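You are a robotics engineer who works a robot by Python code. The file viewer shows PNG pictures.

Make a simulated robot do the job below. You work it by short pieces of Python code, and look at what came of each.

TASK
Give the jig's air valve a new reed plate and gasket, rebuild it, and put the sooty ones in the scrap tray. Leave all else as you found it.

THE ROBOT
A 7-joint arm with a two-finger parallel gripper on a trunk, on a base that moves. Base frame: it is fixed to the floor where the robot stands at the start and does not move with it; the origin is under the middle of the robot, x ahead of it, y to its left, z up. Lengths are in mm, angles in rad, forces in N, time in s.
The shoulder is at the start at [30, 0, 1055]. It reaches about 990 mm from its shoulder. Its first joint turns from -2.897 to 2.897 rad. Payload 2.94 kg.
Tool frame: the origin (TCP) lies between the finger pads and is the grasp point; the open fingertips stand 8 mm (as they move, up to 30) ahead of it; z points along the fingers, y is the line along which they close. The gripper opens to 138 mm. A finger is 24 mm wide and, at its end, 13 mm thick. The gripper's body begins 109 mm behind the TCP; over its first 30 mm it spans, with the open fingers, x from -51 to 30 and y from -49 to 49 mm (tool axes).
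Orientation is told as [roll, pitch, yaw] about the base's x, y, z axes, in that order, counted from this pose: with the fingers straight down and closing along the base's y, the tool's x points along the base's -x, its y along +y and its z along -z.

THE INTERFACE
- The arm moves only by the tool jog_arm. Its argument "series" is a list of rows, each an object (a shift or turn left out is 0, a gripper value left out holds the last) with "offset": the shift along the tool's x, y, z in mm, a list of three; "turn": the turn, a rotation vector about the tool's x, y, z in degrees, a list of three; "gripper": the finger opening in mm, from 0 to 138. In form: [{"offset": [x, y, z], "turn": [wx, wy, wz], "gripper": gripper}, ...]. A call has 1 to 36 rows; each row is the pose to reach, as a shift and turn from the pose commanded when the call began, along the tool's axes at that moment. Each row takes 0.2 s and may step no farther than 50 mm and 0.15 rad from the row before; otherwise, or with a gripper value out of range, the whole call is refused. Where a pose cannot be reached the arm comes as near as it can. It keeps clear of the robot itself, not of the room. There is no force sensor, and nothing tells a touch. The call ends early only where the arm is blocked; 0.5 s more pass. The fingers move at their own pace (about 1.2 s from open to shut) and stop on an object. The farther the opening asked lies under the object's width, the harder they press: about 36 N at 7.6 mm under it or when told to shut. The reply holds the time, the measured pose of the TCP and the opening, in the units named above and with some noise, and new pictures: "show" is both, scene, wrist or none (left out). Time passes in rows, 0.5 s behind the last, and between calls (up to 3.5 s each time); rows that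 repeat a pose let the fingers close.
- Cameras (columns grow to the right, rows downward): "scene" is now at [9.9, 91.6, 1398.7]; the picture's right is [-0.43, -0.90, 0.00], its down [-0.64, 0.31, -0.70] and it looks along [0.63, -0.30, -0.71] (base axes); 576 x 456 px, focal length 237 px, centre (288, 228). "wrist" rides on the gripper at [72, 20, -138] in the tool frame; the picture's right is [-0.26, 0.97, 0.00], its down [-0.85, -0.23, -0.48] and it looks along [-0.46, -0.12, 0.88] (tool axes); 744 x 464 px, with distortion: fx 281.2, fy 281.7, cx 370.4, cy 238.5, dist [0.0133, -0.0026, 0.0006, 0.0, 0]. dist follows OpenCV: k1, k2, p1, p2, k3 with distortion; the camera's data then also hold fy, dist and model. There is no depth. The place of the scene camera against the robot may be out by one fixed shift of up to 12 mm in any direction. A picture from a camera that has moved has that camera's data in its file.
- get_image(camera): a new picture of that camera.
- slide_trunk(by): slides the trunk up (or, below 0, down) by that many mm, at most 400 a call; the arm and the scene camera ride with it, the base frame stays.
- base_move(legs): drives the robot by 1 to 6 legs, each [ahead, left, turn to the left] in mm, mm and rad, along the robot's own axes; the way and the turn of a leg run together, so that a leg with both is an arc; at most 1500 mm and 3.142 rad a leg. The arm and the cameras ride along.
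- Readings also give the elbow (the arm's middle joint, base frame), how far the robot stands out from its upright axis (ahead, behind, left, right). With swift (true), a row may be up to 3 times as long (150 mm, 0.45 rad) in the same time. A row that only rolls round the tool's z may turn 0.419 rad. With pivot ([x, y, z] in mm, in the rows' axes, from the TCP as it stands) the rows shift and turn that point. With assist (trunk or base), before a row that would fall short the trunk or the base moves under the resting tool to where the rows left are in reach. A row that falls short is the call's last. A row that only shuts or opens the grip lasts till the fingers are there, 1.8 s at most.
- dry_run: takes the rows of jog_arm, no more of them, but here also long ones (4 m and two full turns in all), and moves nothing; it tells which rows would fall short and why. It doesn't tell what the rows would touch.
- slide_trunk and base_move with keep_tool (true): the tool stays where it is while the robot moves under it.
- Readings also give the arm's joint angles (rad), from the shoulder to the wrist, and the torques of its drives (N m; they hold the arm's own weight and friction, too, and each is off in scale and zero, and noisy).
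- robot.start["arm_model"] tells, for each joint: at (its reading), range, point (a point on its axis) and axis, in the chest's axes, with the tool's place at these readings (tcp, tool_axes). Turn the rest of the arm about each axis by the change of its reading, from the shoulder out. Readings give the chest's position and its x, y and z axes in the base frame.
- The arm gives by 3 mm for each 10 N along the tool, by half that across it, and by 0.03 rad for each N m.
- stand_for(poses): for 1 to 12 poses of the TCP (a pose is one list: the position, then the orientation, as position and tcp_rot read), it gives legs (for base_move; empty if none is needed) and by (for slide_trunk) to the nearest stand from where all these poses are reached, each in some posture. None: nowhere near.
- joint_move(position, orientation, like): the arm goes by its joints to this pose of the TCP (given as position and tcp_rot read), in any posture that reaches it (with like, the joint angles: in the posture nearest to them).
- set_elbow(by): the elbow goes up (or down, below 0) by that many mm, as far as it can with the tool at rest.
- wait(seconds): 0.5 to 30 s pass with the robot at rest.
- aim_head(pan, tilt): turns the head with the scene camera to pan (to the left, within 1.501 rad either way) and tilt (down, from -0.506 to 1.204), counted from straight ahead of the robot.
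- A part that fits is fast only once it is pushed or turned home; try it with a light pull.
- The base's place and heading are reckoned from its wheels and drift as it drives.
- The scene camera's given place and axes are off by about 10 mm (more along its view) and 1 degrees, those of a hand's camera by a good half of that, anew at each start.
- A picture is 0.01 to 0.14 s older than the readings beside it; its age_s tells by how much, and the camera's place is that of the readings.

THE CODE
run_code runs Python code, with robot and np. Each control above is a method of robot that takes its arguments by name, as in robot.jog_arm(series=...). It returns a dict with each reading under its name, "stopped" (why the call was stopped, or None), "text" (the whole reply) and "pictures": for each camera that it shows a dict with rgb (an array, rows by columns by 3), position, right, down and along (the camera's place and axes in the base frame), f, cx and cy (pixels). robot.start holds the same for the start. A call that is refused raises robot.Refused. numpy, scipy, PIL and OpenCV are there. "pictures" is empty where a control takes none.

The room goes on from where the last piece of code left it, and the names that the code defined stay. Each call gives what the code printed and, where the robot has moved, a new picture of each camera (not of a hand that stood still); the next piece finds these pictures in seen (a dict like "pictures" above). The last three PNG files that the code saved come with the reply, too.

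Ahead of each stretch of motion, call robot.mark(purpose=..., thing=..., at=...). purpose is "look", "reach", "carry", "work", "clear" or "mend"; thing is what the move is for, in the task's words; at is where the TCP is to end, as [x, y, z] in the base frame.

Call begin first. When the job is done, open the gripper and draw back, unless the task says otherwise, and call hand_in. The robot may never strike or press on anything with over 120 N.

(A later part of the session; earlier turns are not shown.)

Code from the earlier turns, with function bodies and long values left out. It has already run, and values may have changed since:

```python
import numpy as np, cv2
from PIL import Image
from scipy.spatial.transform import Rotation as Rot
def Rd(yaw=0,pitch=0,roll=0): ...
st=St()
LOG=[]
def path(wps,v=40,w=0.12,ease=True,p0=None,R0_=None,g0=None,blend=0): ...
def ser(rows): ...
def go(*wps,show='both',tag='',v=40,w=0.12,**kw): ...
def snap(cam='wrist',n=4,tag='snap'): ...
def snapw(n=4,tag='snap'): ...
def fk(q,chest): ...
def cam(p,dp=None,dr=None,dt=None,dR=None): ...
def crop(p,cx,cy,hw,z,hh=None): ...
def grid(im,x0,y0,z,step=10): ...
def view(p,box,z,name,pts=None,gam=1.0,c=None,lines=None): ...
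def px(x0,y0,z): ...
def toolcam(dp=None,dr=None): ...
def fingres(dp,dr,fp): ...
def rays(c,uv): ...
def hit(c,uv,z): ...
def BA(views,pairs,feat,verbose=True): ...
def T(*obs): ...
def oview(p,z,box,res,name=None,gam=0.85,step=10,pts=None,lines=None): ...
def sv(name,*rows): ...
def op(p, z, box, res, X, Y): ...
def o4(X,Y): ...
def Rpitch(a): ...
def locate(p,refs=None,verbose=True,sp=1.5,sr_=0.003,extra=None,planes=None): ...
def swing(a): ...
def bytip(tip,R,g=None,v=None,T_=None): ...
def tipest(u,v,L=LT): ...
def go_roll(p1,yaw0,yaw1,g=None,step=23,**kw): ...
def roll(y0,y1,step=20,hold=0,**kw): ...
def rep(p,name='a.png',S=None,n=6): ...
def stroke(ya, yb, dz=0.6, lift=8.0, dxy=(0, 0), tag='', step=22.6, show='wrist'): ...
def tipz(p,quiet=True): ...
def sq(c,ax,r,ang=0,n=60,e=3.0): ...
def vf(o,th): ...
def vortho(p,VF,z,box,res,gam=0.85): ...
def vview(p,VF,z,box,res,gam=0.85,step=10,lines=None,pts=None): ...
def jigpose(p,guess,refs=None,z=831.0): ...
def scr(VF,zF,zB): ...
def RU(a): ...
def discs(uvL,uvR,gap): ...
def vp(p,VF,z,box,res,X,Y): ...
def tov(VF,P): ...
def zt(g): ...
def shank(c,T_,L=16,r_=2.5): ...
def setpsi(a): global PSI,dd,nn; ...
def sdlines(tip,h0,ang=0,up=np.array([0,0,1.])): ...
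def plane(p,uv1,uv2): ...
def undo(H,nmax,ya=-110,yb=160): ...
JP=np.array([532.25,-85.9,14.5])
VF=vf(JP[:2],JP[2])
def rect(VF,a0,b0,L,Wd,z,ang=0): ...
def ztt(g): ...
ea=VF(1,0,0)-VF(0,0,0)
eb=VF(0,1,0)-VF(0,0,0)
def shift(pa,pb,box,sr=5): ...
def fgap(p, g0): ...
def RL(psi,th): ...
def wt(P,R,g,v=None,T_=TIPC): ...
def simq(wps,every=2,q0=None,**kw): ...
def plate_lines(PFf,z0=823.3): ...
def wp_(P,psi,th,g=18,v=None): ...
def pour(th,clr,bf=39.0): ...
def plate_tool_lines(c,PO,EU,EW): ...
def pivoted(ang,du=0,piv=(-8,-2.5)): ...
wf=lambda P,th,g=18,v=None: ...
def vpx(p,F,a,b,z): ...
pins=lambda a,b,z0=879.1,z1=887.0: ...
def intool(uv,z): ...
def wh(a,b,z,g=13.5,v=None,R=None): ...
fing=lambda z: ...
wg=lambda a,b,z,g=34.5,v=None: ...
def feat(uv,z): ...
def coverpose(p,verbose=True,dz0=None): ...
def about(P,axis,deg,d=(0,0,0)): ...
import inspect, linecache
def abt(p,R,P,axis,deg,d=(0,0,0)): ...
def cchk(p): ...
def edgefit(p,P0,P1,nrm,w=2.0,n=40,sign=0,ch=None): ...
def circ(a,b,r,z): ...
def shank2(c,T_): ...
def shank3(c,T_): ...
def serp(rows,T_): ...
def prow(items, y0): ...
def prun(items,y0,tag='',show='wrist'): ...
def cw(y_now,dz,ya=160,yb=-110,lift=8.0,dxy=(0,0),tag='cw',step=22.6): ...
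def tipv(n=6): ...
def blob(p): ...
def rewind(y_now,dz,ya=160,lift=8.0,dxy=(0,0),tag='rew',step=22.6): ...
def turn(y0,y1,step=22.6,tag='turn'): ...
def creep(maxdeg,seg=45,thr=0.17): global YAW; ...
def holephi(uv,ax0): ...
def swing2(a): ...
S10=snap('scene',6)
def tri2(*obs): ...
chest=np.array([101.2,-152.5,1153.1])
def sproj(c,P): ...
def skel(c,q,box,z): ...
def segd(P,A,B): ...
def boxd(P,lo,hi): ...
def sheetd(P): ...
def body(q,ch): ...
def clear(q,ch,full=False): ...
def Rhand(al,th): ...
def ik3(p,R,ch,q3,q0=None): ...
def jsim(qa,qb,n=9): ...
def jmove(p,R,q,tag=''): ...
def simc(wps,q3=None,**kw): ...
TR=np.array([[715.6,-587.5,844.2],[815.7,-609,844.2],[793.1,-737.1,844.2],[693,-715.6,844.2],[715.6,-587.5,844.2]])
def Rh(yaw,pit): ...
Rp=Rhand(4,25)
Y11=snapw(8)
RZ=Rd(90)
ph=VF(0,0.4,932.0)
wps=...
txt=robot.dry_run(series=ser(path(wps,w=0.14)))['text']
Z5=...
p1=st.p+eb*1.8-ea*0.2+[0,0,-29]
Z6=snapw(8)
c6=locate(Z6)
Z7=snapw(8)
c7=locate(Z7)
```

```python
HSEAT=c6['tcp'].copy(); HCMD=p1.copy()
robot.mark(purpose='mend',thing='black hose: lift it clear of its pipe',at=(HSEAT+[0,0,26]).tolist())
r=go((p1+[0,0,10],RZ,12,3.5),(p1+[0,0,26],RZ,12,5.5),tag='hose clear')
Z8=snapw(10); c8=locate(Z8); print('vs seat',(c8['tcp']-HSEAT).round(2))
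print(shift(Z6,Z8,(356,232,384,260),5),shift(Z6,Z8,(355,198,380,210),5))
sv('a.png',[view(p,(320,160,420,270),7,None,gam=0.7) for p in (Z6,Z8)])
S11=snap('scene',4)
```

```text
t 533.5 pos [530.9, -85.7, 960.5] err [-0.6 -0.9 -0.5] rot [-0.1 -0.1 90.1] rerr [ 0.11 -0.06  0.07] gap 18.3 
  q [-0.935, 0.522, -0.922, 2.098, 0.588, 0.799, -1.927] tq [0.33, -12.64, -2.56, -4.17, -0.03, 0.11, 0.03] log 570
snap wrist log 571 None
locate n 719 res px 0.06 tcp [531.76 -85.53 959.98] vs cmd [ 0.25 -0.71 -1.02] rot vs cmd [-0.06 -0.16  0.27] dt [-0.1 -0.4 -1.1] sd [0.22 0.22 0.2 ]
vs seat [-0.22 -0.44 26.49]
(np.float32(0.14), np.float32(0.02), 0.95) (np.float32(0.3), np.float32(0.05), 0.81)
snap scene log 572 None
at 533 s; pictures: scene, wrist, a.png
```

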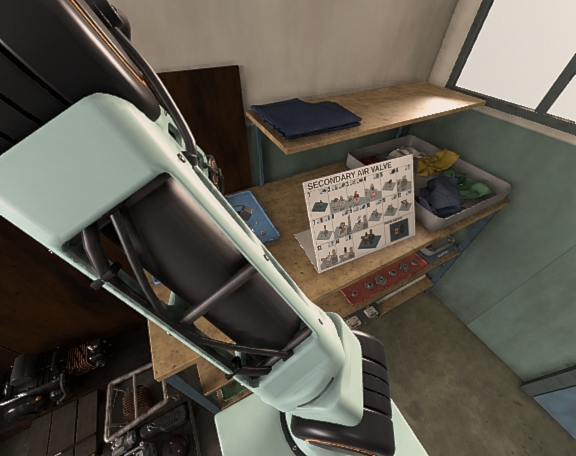

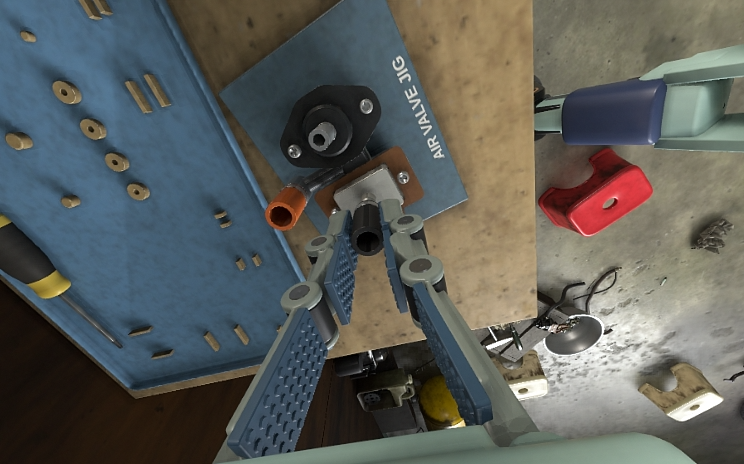

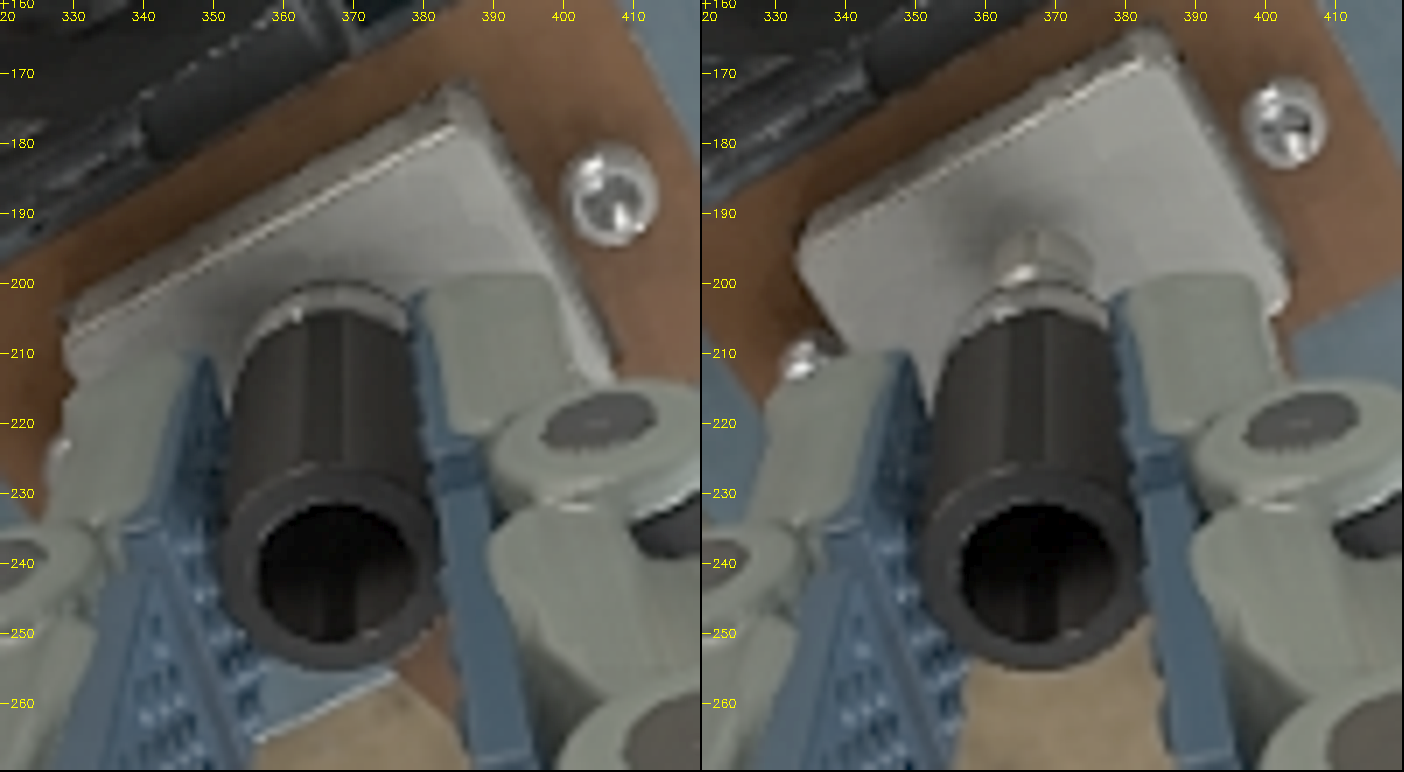

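```python
robot.mark(purpose='work',thing='black hose: press it home on its pipe',at=HSEAT.tolist())
p2=HCMD+[0.15,0.3,0]
r=go((p2+[0,0,20],RZ,12,6),(p2+[0,0,6],RZ,12,3.5),tag='hose entering',show='none')
Z9=snapw(6); c9=locate(Z9); print('vs seat',(c9['tcp']-HSEAT).round(2),shift(Z6,Z9,(356,232,384,260),5))
if (c9['tcp']-HSEAT)[2]<9:
    r=go((p2+[0,0,-6.5],RZ,12,2.1),tag='hose pressed',show='wrist')
    Z10=snapw(8); c10=locate(Z10); print('vs seat',(c10['tcp']-HSEAT).round(2),shift(Z6,Z10,(356,232,384,260),5),shift(Z6,Z10,(400,175,416,198),5))
    sv('a.png',[view(p,(320,160,420,270),7,None,gam=0.7) for p in (Z6,Z10)])
```

```text
t 534.9 pos [532.6, -85.3, 940.6] err [ 0.9 -0.8 -0.4] rot [-0.1 -0.1 90.1] rerr [ 0.11 -0.06  0.07] gap 18.3 
  q [-0.89, 0.557, -0.867, 2.107, 0.634, 0.756, -1.962] tq [0.31, -12.31, -2.95, -3.71, -0.19, -0.18, 0.07] log 572
snap wrist log 573 None
locate n 687 res px 0.07 tcp [532.14 -85.41 940.16] vs cmd [ 0.49 -0.89 -0.84] rot vs cmd [-0.02 -0.12  0.32] dt [-1.2 -0.6 -1. ] sd [0.2  0.19 0.18]
vs seat [ 0.17 -0.33  6.66] (np.float32(0.08), np.float32(-0.0), 0.96)
t 536.4 pos [532.6, -84.9, 933.6] err [ 0.9 -0.4  5.1] rot [-0.2 -0.2 90.2] rerr [ 0.23 -0.23  0.18] gap 18.3 
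  q [-0.873, 0.569, -0.846, 2.108, 0.648, 0.74, -1.972] tq [1.68, -7.85, -1.3, -0.19, -0.35, -0.72, -0.04] log 574
snap wrist log 575 None
locate n 664 res px 0.07 tcp [531.93 -85.16 933.49] vs cmd [ 0.27 -0.64  4.99] rot vs cmd [ 0.04 -0.21  0.18] dt [ 0.6 -0.2  0. ] sd [0.19 0.18 0.17]
vs seat [-0.05 -0.08 -0.  ] (np.float32(0.02), np.float32(0.01), 1.0) (np.float32(-0.01), np.float32(-0.04), 0.99)
at 536 s; pictures: scene, wrist, a.png
```

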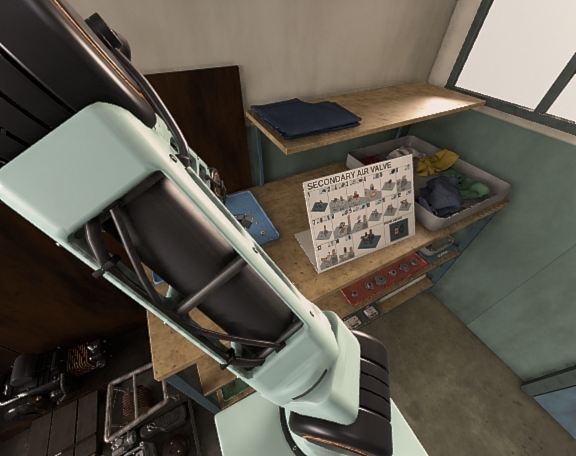

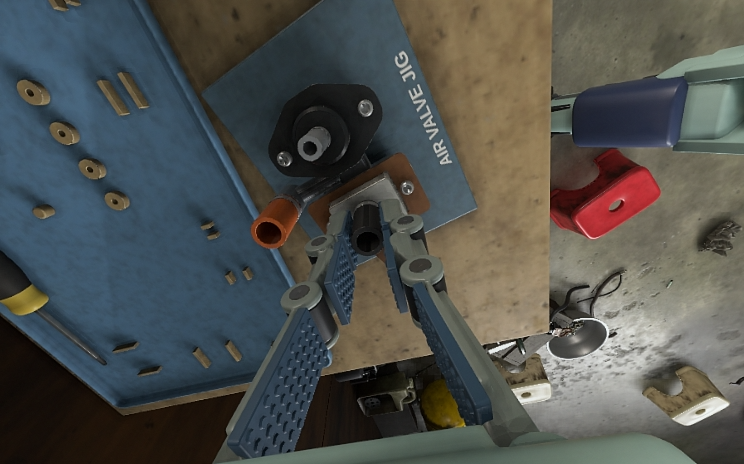

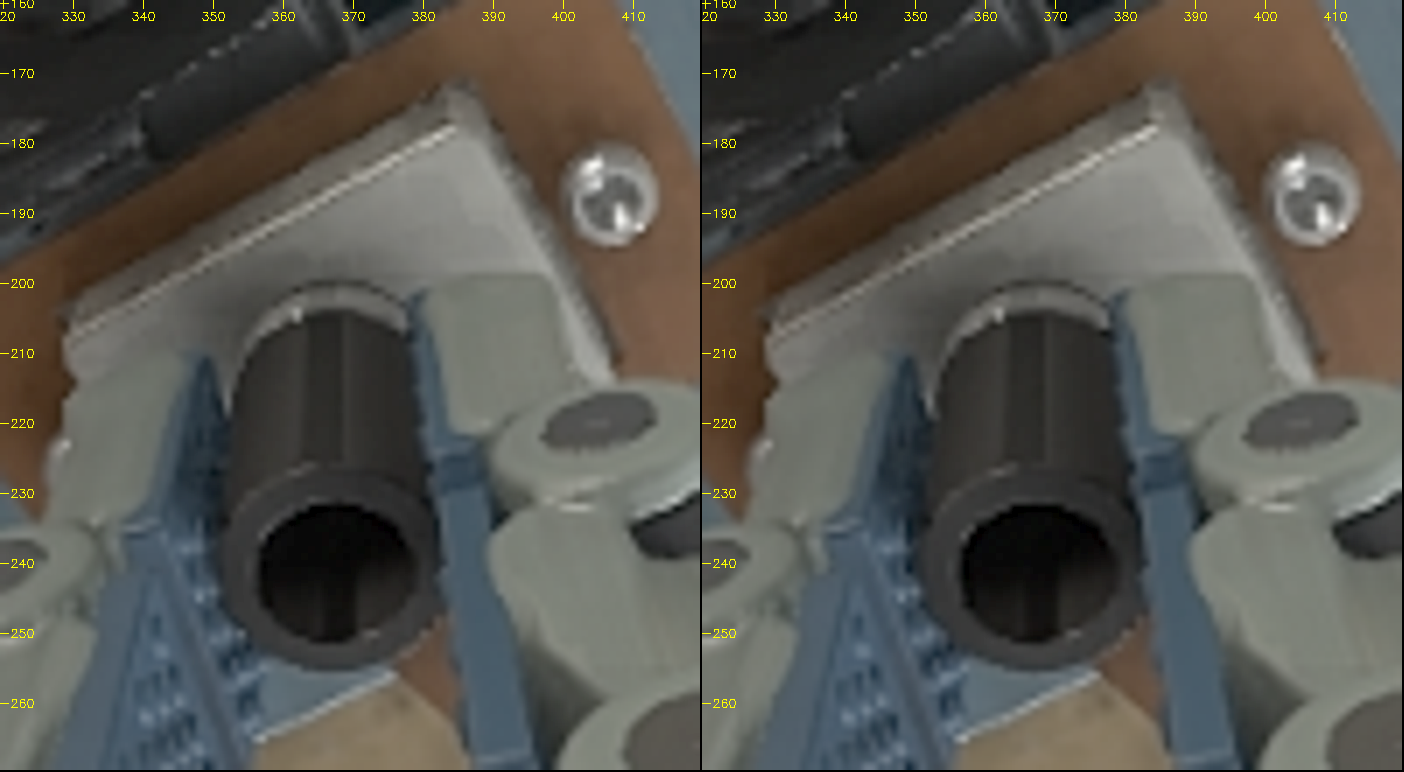

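```python
robot.mark(purpose='work',thing='black hose: try it with a light pull',at=(HSEAT+[0,0,0.5]).tolist())
def tqavg(n=8): return np.mean([robot.get_image(camera='wrist').get('joint torques',st.last['joint torques']) for i in range(n)],0)
for dz in (0.2,0.9):
    r=go((p2+[0,0,dz],RZ,12,2.3),show='none')
    Zk=snapw(8); ck=locate(Zk); rise=(ck['tcp']-HSEAT)[2]; print('cmd',dz,'rise',round(rise,2),shift(Z6,Zk,(356,232,384,260),5),shift(Z6,Zk,(400,175,416,198),5))
    if rise>0.45: break
```

```text
t 537.3 pos [532.6, -84.9, 933.6] err [ 0.9 -0.4 -1.6] rot [-0.2 -0.2 90.2] rerr [ 0.23 -0.23  0.18] gap 18.3 
  q [-0.876, 0.564, -0.848, 2.114, 0.644, 0.737, -1.969] tq [0.82, -13.56, -3.87, -3.03, -0.65, 0.25, 0.05] log 575
snap wrist log 576 None
locate n 663 res px 0.07 tcp [531.9  -85.19 933.49] vs cmd [ 0.25 -0.67 -1.71] rot vs cmd [ 0.1  -0.26  0.22] dt [ 0.6 -0.2  0. ] sd [0.19 0.18 0.17]
cmd 0.2 rise -0.01 (np.float32(0.01), np.float32(0.03), 0.99) (np.float32(0.01), np.float32(-0.02), 0.99)
t 537.6 pos [532.5, -84.9, 933.6] err [ 0.8 -0.4 -2.3] rot [-0.2 -0.2 90.2] rerr [ 0.23 -0.23  0.18] gap 18.3 
  q [-0.874, 0.564, -0.846, 2.114, 0.644, 0.737, -1.97] tq [1.13, -12.57, -3.31, -3.15, -0.6, 0.26, 0.0] log 576
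snap wrist log 577 None
locate n 661 res px 0.07 tcp [531.93 -85.16 933.51] vs cmd [ 0.27 -0.64 -2.39] rot vs cmd [ 0.09 -0.25  0.22] dt [ 0.6 -0.2  0. ] sd [0.19 0.18 0.17]
cmd 0.9 rise 0.01 (np.float32(0.02), np.float32(0.03), 0.99) (np.float32(0.0), np.float32(-0.03), 0.99)
at 538 s; pictures: scene, wrist
```

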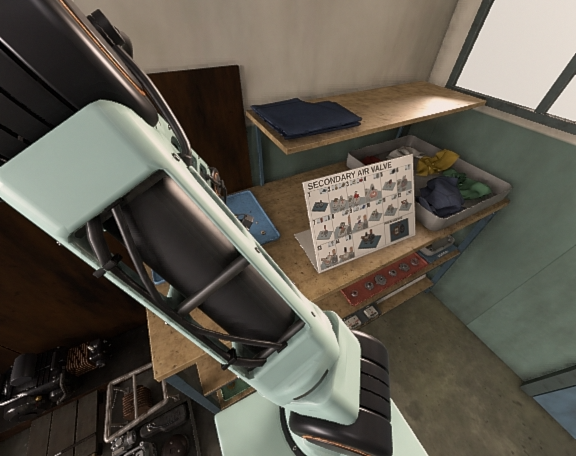

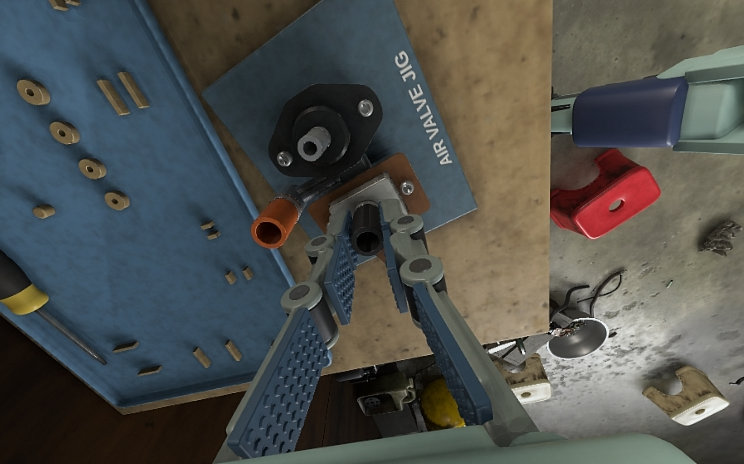

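```python
g_=robot.get_image(camera='wrist'); print([k for k in g_ if k!='pictures'])
def jac(q):
    P,R,pts=fk(q,chest); J=np.zeros((6,7))
    for i in range(7):
        d=np.zeros(7); d[i]=1e-5; P2,R2,_=fk(q+d,chest); J[:3,i]=(P2-P)/1e-5/1000; J[3:,i]=Rot.from_matrix(R2@R.T).as_rotvec()/1e-5
    return J
tq=[]
for i in range(10):
    r=robot.wait(seconds=0.5); tq.append(r['joint torques'])
tq=np.array(tq); print(tq.mean(0).round(2),tq.std(0).round(2),r['position'])
free=np.mean([[0.31,-12.9,-3.19,-3.91,-0.24,0.02,0.05],[0.31,-12.31,-2.95,-3.71,-0.19,-0.18,0.07],[0.09,-13.19,-2.74,-3.92,0.06,-0.14,0.02]],0)
J=jac(np.array(r['joint angles'])); Wt=1/np.array([.4,.5,.3,.3,.15,.15,.04])
def force(t):
    A=np.vstack([J.T*Wt[:,None],np.c_[np.zeros((3,3)),np.eye(3)/0.15]]); b=np.r_[(np.array(t)-free)*Wt,0,0,0]
    return np.linalg.lstsq(A,b,rcond=None)[0].round(2)
print('pressed',force([1.68,-7.85,-1.3,-0.19,-0.35,-0.72,-0.04]),'now',force(tq.mean(0)))
```

```text
['stopped', 'text', 'taken']
[ 1.140e+00 -1.291e+01 -3.560e+00 -3.000e+00 -6.000e-01  2.200e-01
 -1.000e-02] [0.09 0.07 0.09 0.1  0.02 0.01 0.01] [532.5, -85.0, 933.6]
pressed [  1.27  -2.25 -17.77   0.08  -0.04   0.07] now [-1.97 -1.94  1.87  0.03  0.01  0.05]
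at 543 s; pictures: scene, wrist
```

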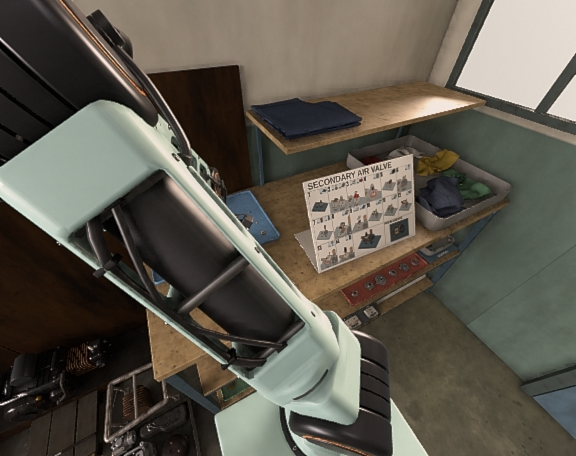

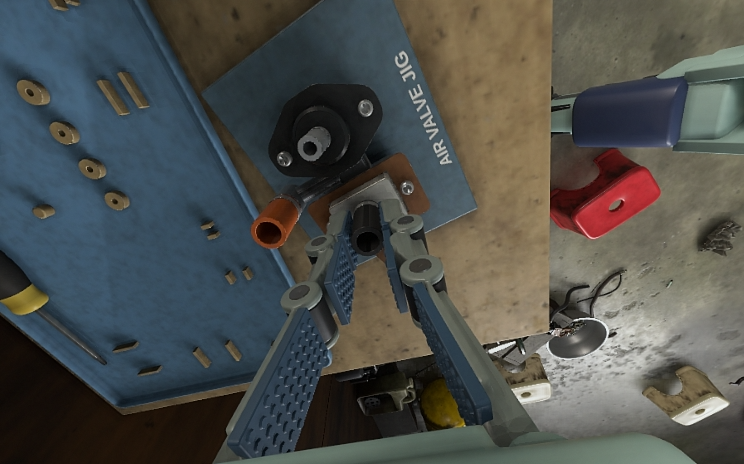

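```python
r=go((st.p+[0.35,0.35,0.3],RZ,12),show='none')
tq=np.array([robot.wait(seconds=0.5)['joint torques'] for i in range(2)]+[r['joint torques']]); print('force',force(tq.mean(0)))
Zk=snapw(8); ck=locate(Zk); print('vs seat',(ck['tcp']-HSEAT).round(2),shift(Z6,Zk,(356,232,384,260),5),shift(Z6,Zk,(400,175,416,198),5))
```

```text
t 543.2 pos [532.6, -84.9, 933.6] err [ 0.6 -0.7 -2.6] rot [-0.2 -0.1 90.2] rerr [ 0.11 -0.23  0.18] gap 18.3 
  q [-0.876, 0.564, -0.848, 2.114, 0.642, 0.737, -1.967] tq [0.01, -13.74, -3.74, -4.49, -0.33, 0.37, 0.0] log 577
force [-0.56  0.07  5.63  0.01  0.05  0.04]
snap wrist log 578 None
locate n 660 res px 0.07 tcp [531.96 -85.14 933.49] vs cmd [-0.04 -0.97 -2.71] rot vs cmd [ 0.01 -0.17  0.22] dt [ 0.6 -0.2  0. ] sd [0.19 0.18 0.17]
vs seat [-0.02 -0.05 -0.  ] (np.float32(0.04), np.float32(0.04), 0.99) (np.float32(-0.0), np.float32(0.0), 1.0)
at 544 s; pictures: scene, wrist
```

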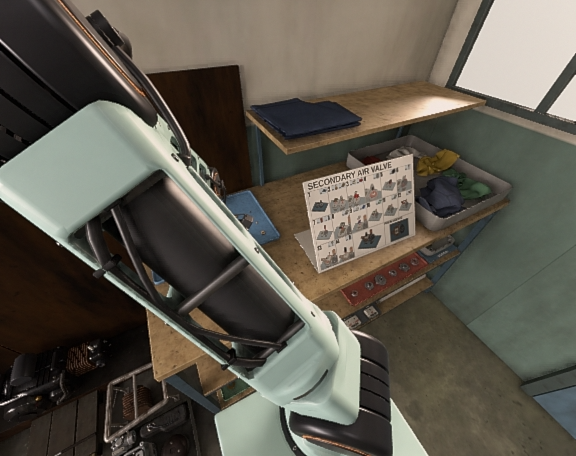

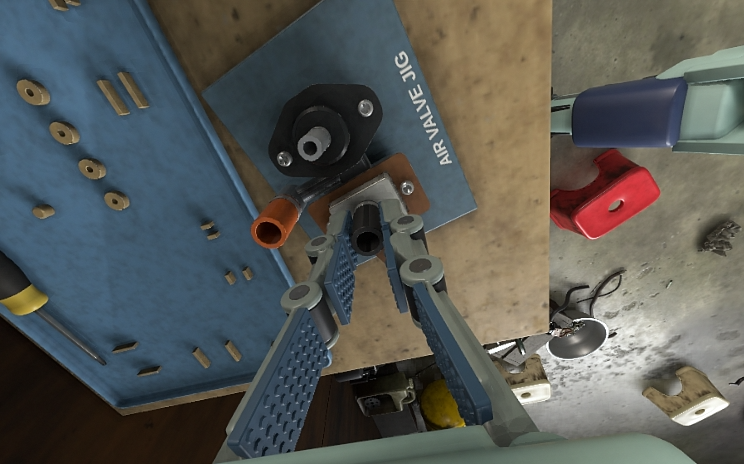

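```python
robot.mark(purpose='clear',thing='black hose and valve',at=[470,-90,1060])
p3=st.p+[0,0,-2.2]
r=go((p3,RZ,12),(p3,RZ,38),(p3+[0,0,18],RZ,38,10),(p3+[0,0,42],RZ,38,24),tag='hose released',show='none')
Z11=snapw(10); c=locate(Z11)
wps=[(np.array([505,-88,1020.]),Rd(84),80),(np.array([470,-90,1060.]),Rd(78),80,30)]
txt=robot.dry_run(series=ser(path(wps)))['text']; print(txt)
if txt.startswith('every'): r=go(*wps,tag='final')
Z12=snapw(8); c=locate(Z12); jigpose(Z12,JP)
sv('a.png',[vview(p,VF,931.3,(-25,25,-25,25),8,gam=0.55,lines=[circ(0.3,0.9,9.7,931.3)]) for p in (Z11,Z5)],[vview(Z11,VF,885,(-55,75,-110,65),4,gam=0.7)])
Image.fromarray(Z12['rgb']).resize((1488,928),Image.BICUBIC).save('b.png')
```

```text
t 546.1 pos [531.4, -85.3, 975.7] err [-0.6 -1.1 -0.3] rot [-0.2 -0.2 90.2] rerr [ 0.23 -0.23  0.18] gap 37.5 
  q [-0.955, 0.489, -0.942, 2.089, 0.546, 0.824, -1.894] tq [0.29, -11.59, -2.39, -4.67, -0.11, 0.1, 0.06] log 578
snap wrist log 579 None
locate n 771 res px 0.06 tcp [531.16 -85.74 975.44] vs cmd [-0.84 -1.57 -0.56] rot vs cmd [ 0.1  -0.3   0.25] dt [-0.7 -0.6  0.3] sd [0.24 0.24 0.22]
every row is in reach
t 547.4 pos [470.0, -93.3, 1057.0] err [ 0.  -3.3 -3. ] rot [-0.3 -0.5 77.9] rerr [ 0.44 -0.39 -0.08] gap 79.3 
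  q [-1.503, 0.115, -1.391, 2.194, 0.152, 0.923, -1.342] tq [0.33, -3.25, -0.23, -5.97, 0.03, 0.08, 0.01] log 581
snap wrist log 582 None
locate n 1071 res px 0.06 tcp [ 469.78  -93.56 1058.51] vs cmd [-0.22 -3.56 -1.49] rot vs cmd [ 0.4  -0.46  0.12] dt [-0.8  0.2  0. ] sd [0.29 0.39 0.35]
jig [532.35 -85.34  14.45] 79 0.11
at 547 s; pictures: scene, wrist, a.png, b.png
```

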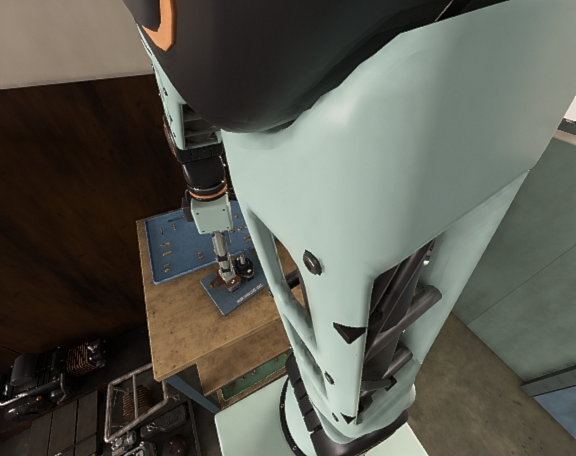

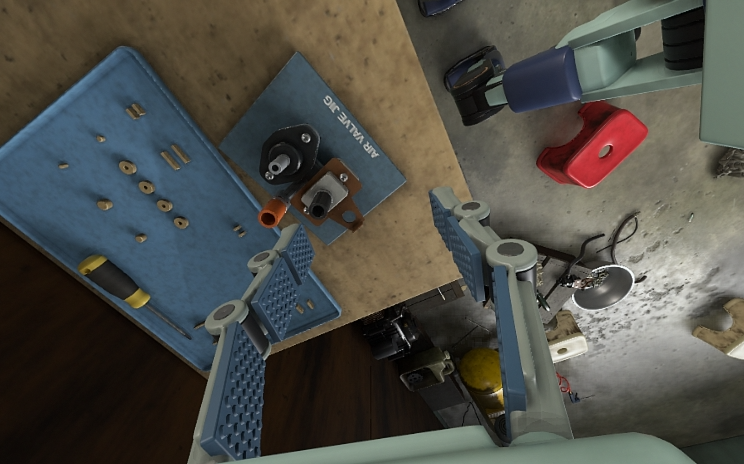

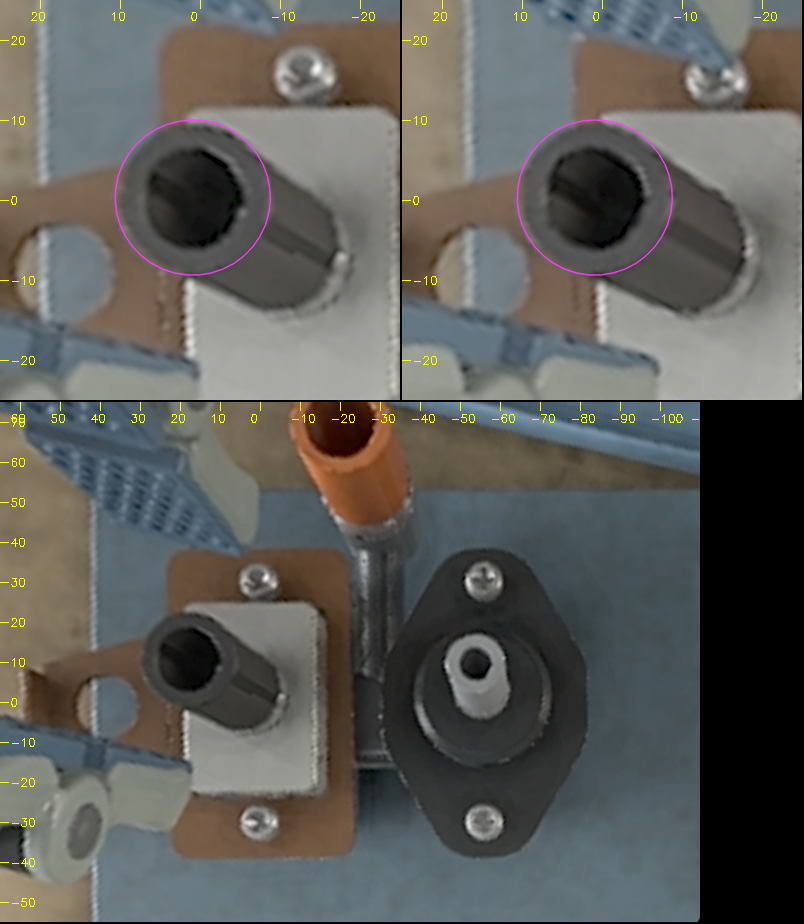

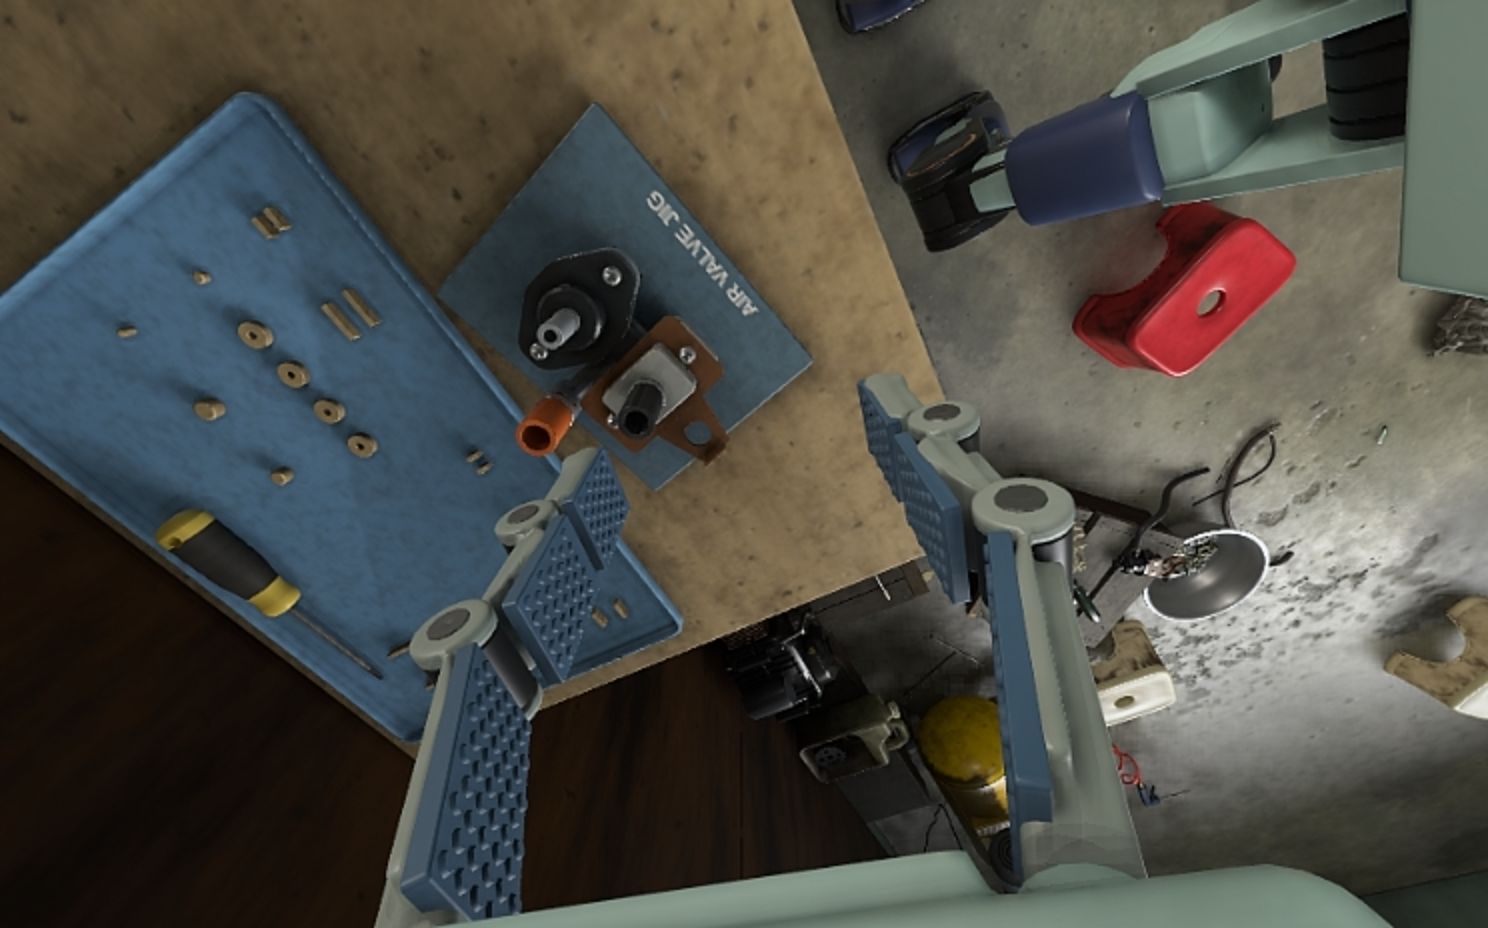

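```python
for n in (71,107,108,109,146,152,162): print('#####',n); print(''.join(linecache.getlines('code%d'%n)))
for i in (156,157,159,160,247,249,250,253): 
    p=LOG[i]
    if p.get('cam')=='wrist': print(i,p['tag'],tov(VF,cam(p)['tcp']).round(2),p.get('gap'))
print('sheet shift',shift(S10,LOG[560],(335,165,412,245),4),LOG[560]['cam'],'shelf cloth',shift(S10,LOG[560],(270,95,365,150),4))
```

```text
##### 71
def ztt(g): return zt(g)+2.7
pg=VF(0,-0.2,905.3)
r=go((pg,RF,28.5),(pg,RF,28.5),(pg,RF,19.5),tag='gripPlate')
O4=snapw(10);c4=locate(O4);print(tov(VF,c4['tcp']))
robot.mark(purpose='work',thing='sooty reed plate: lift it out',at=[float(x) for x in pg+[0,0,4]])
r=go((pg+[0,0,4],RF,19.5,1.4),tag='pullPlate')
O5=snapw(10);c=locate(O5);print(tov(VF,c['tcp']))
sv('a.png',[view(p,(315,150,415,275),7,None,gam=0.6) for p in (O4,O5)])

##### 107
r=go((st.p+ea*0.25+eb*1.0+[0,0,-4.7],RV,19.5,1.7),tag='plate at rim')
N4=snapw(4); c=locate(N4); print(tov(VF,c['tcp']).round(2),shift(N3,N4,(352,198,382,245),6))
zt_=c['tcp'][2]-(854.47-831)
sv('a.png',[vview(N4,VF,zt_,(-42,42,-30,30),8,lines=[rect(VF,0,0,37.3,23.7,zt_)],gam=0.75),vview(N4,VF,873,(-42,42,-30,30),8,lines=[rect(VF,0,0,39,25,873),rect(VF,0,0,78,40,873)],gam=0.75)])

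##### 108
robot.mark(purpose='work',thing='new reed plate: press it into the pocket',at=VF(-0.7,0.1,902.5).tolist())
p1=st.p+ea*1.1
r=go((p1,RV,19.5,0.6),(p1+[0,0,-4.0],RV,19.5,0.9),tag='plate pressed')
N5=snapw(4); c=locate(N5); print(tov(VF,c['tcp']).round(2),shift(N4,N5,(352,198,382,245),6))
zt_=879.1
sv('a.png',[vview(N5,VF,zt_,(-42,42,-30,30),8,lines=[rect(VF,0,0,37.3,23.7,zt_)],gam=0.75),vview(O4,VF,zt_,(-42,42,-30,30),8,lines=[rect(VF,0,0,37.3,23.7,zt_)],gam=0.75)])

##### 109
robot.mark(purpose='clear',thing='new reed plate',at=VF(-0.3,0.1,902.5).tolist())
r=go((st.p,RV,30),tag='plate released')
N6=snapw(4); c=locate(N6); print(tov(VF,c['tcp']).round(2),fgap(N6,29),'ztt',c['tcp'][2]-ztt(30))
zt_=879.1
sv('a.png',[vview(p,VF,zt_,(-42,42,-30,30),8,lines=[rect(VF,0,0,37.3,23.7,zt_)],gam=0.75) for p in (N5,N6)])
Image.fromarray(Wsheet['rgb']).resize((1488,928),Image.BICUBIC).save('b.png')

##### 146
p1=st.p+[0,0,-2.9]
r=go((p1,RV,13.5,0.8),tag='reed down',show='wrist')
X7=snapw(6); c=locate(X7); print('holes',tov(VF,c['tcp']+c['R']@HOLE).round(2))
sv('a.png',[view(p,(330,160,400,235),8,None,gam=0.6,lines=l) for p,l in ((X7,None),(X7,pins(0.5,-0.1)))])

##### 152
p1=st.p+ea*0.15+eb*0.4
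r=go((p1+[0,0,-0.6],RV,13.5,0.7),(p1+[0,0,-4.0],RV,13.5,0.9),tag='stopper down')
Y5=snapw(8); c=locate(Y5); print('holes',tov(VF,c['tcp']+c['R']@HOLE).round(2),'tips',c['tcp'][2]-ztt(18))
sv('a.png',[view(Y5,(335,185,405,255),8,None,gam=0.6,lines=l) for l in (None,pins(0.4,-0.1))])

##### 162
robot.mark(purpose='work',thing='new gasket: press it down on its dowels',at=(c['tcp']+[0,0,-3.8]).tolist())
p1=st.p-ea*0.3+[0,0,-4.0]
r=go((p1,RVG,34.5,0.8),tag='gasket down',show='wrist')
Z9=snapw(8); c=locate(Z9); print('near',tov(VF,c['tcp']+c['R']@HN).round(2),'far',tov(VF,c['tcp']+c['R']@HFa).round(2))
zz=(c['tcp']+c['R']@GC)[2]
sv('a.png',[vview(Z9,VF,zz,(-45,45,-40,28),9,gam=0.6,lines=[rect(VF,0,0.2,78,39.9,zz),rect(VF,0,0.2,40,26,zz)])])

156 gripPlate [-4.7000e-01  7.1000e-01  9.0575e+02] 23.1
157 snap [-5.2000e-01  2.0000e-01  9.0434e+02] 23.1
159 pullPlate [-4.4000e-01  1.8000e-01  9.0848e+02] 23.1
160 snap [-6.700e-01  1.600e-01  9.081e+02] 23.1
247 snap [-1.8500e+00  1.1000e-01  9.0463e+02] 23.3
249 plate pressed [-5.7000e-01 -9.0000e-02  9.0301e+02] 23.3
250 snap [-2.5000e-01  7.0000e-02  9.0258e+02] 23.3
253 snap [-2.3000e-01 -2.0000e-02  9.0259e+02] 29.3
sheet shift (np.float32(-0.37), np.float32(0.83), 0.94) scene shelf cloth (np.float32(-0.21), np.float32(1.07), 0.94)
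at 547 s; pictures: none, as the robot has not moved
```

Request:
hand_in()

```text
Handed in.
```

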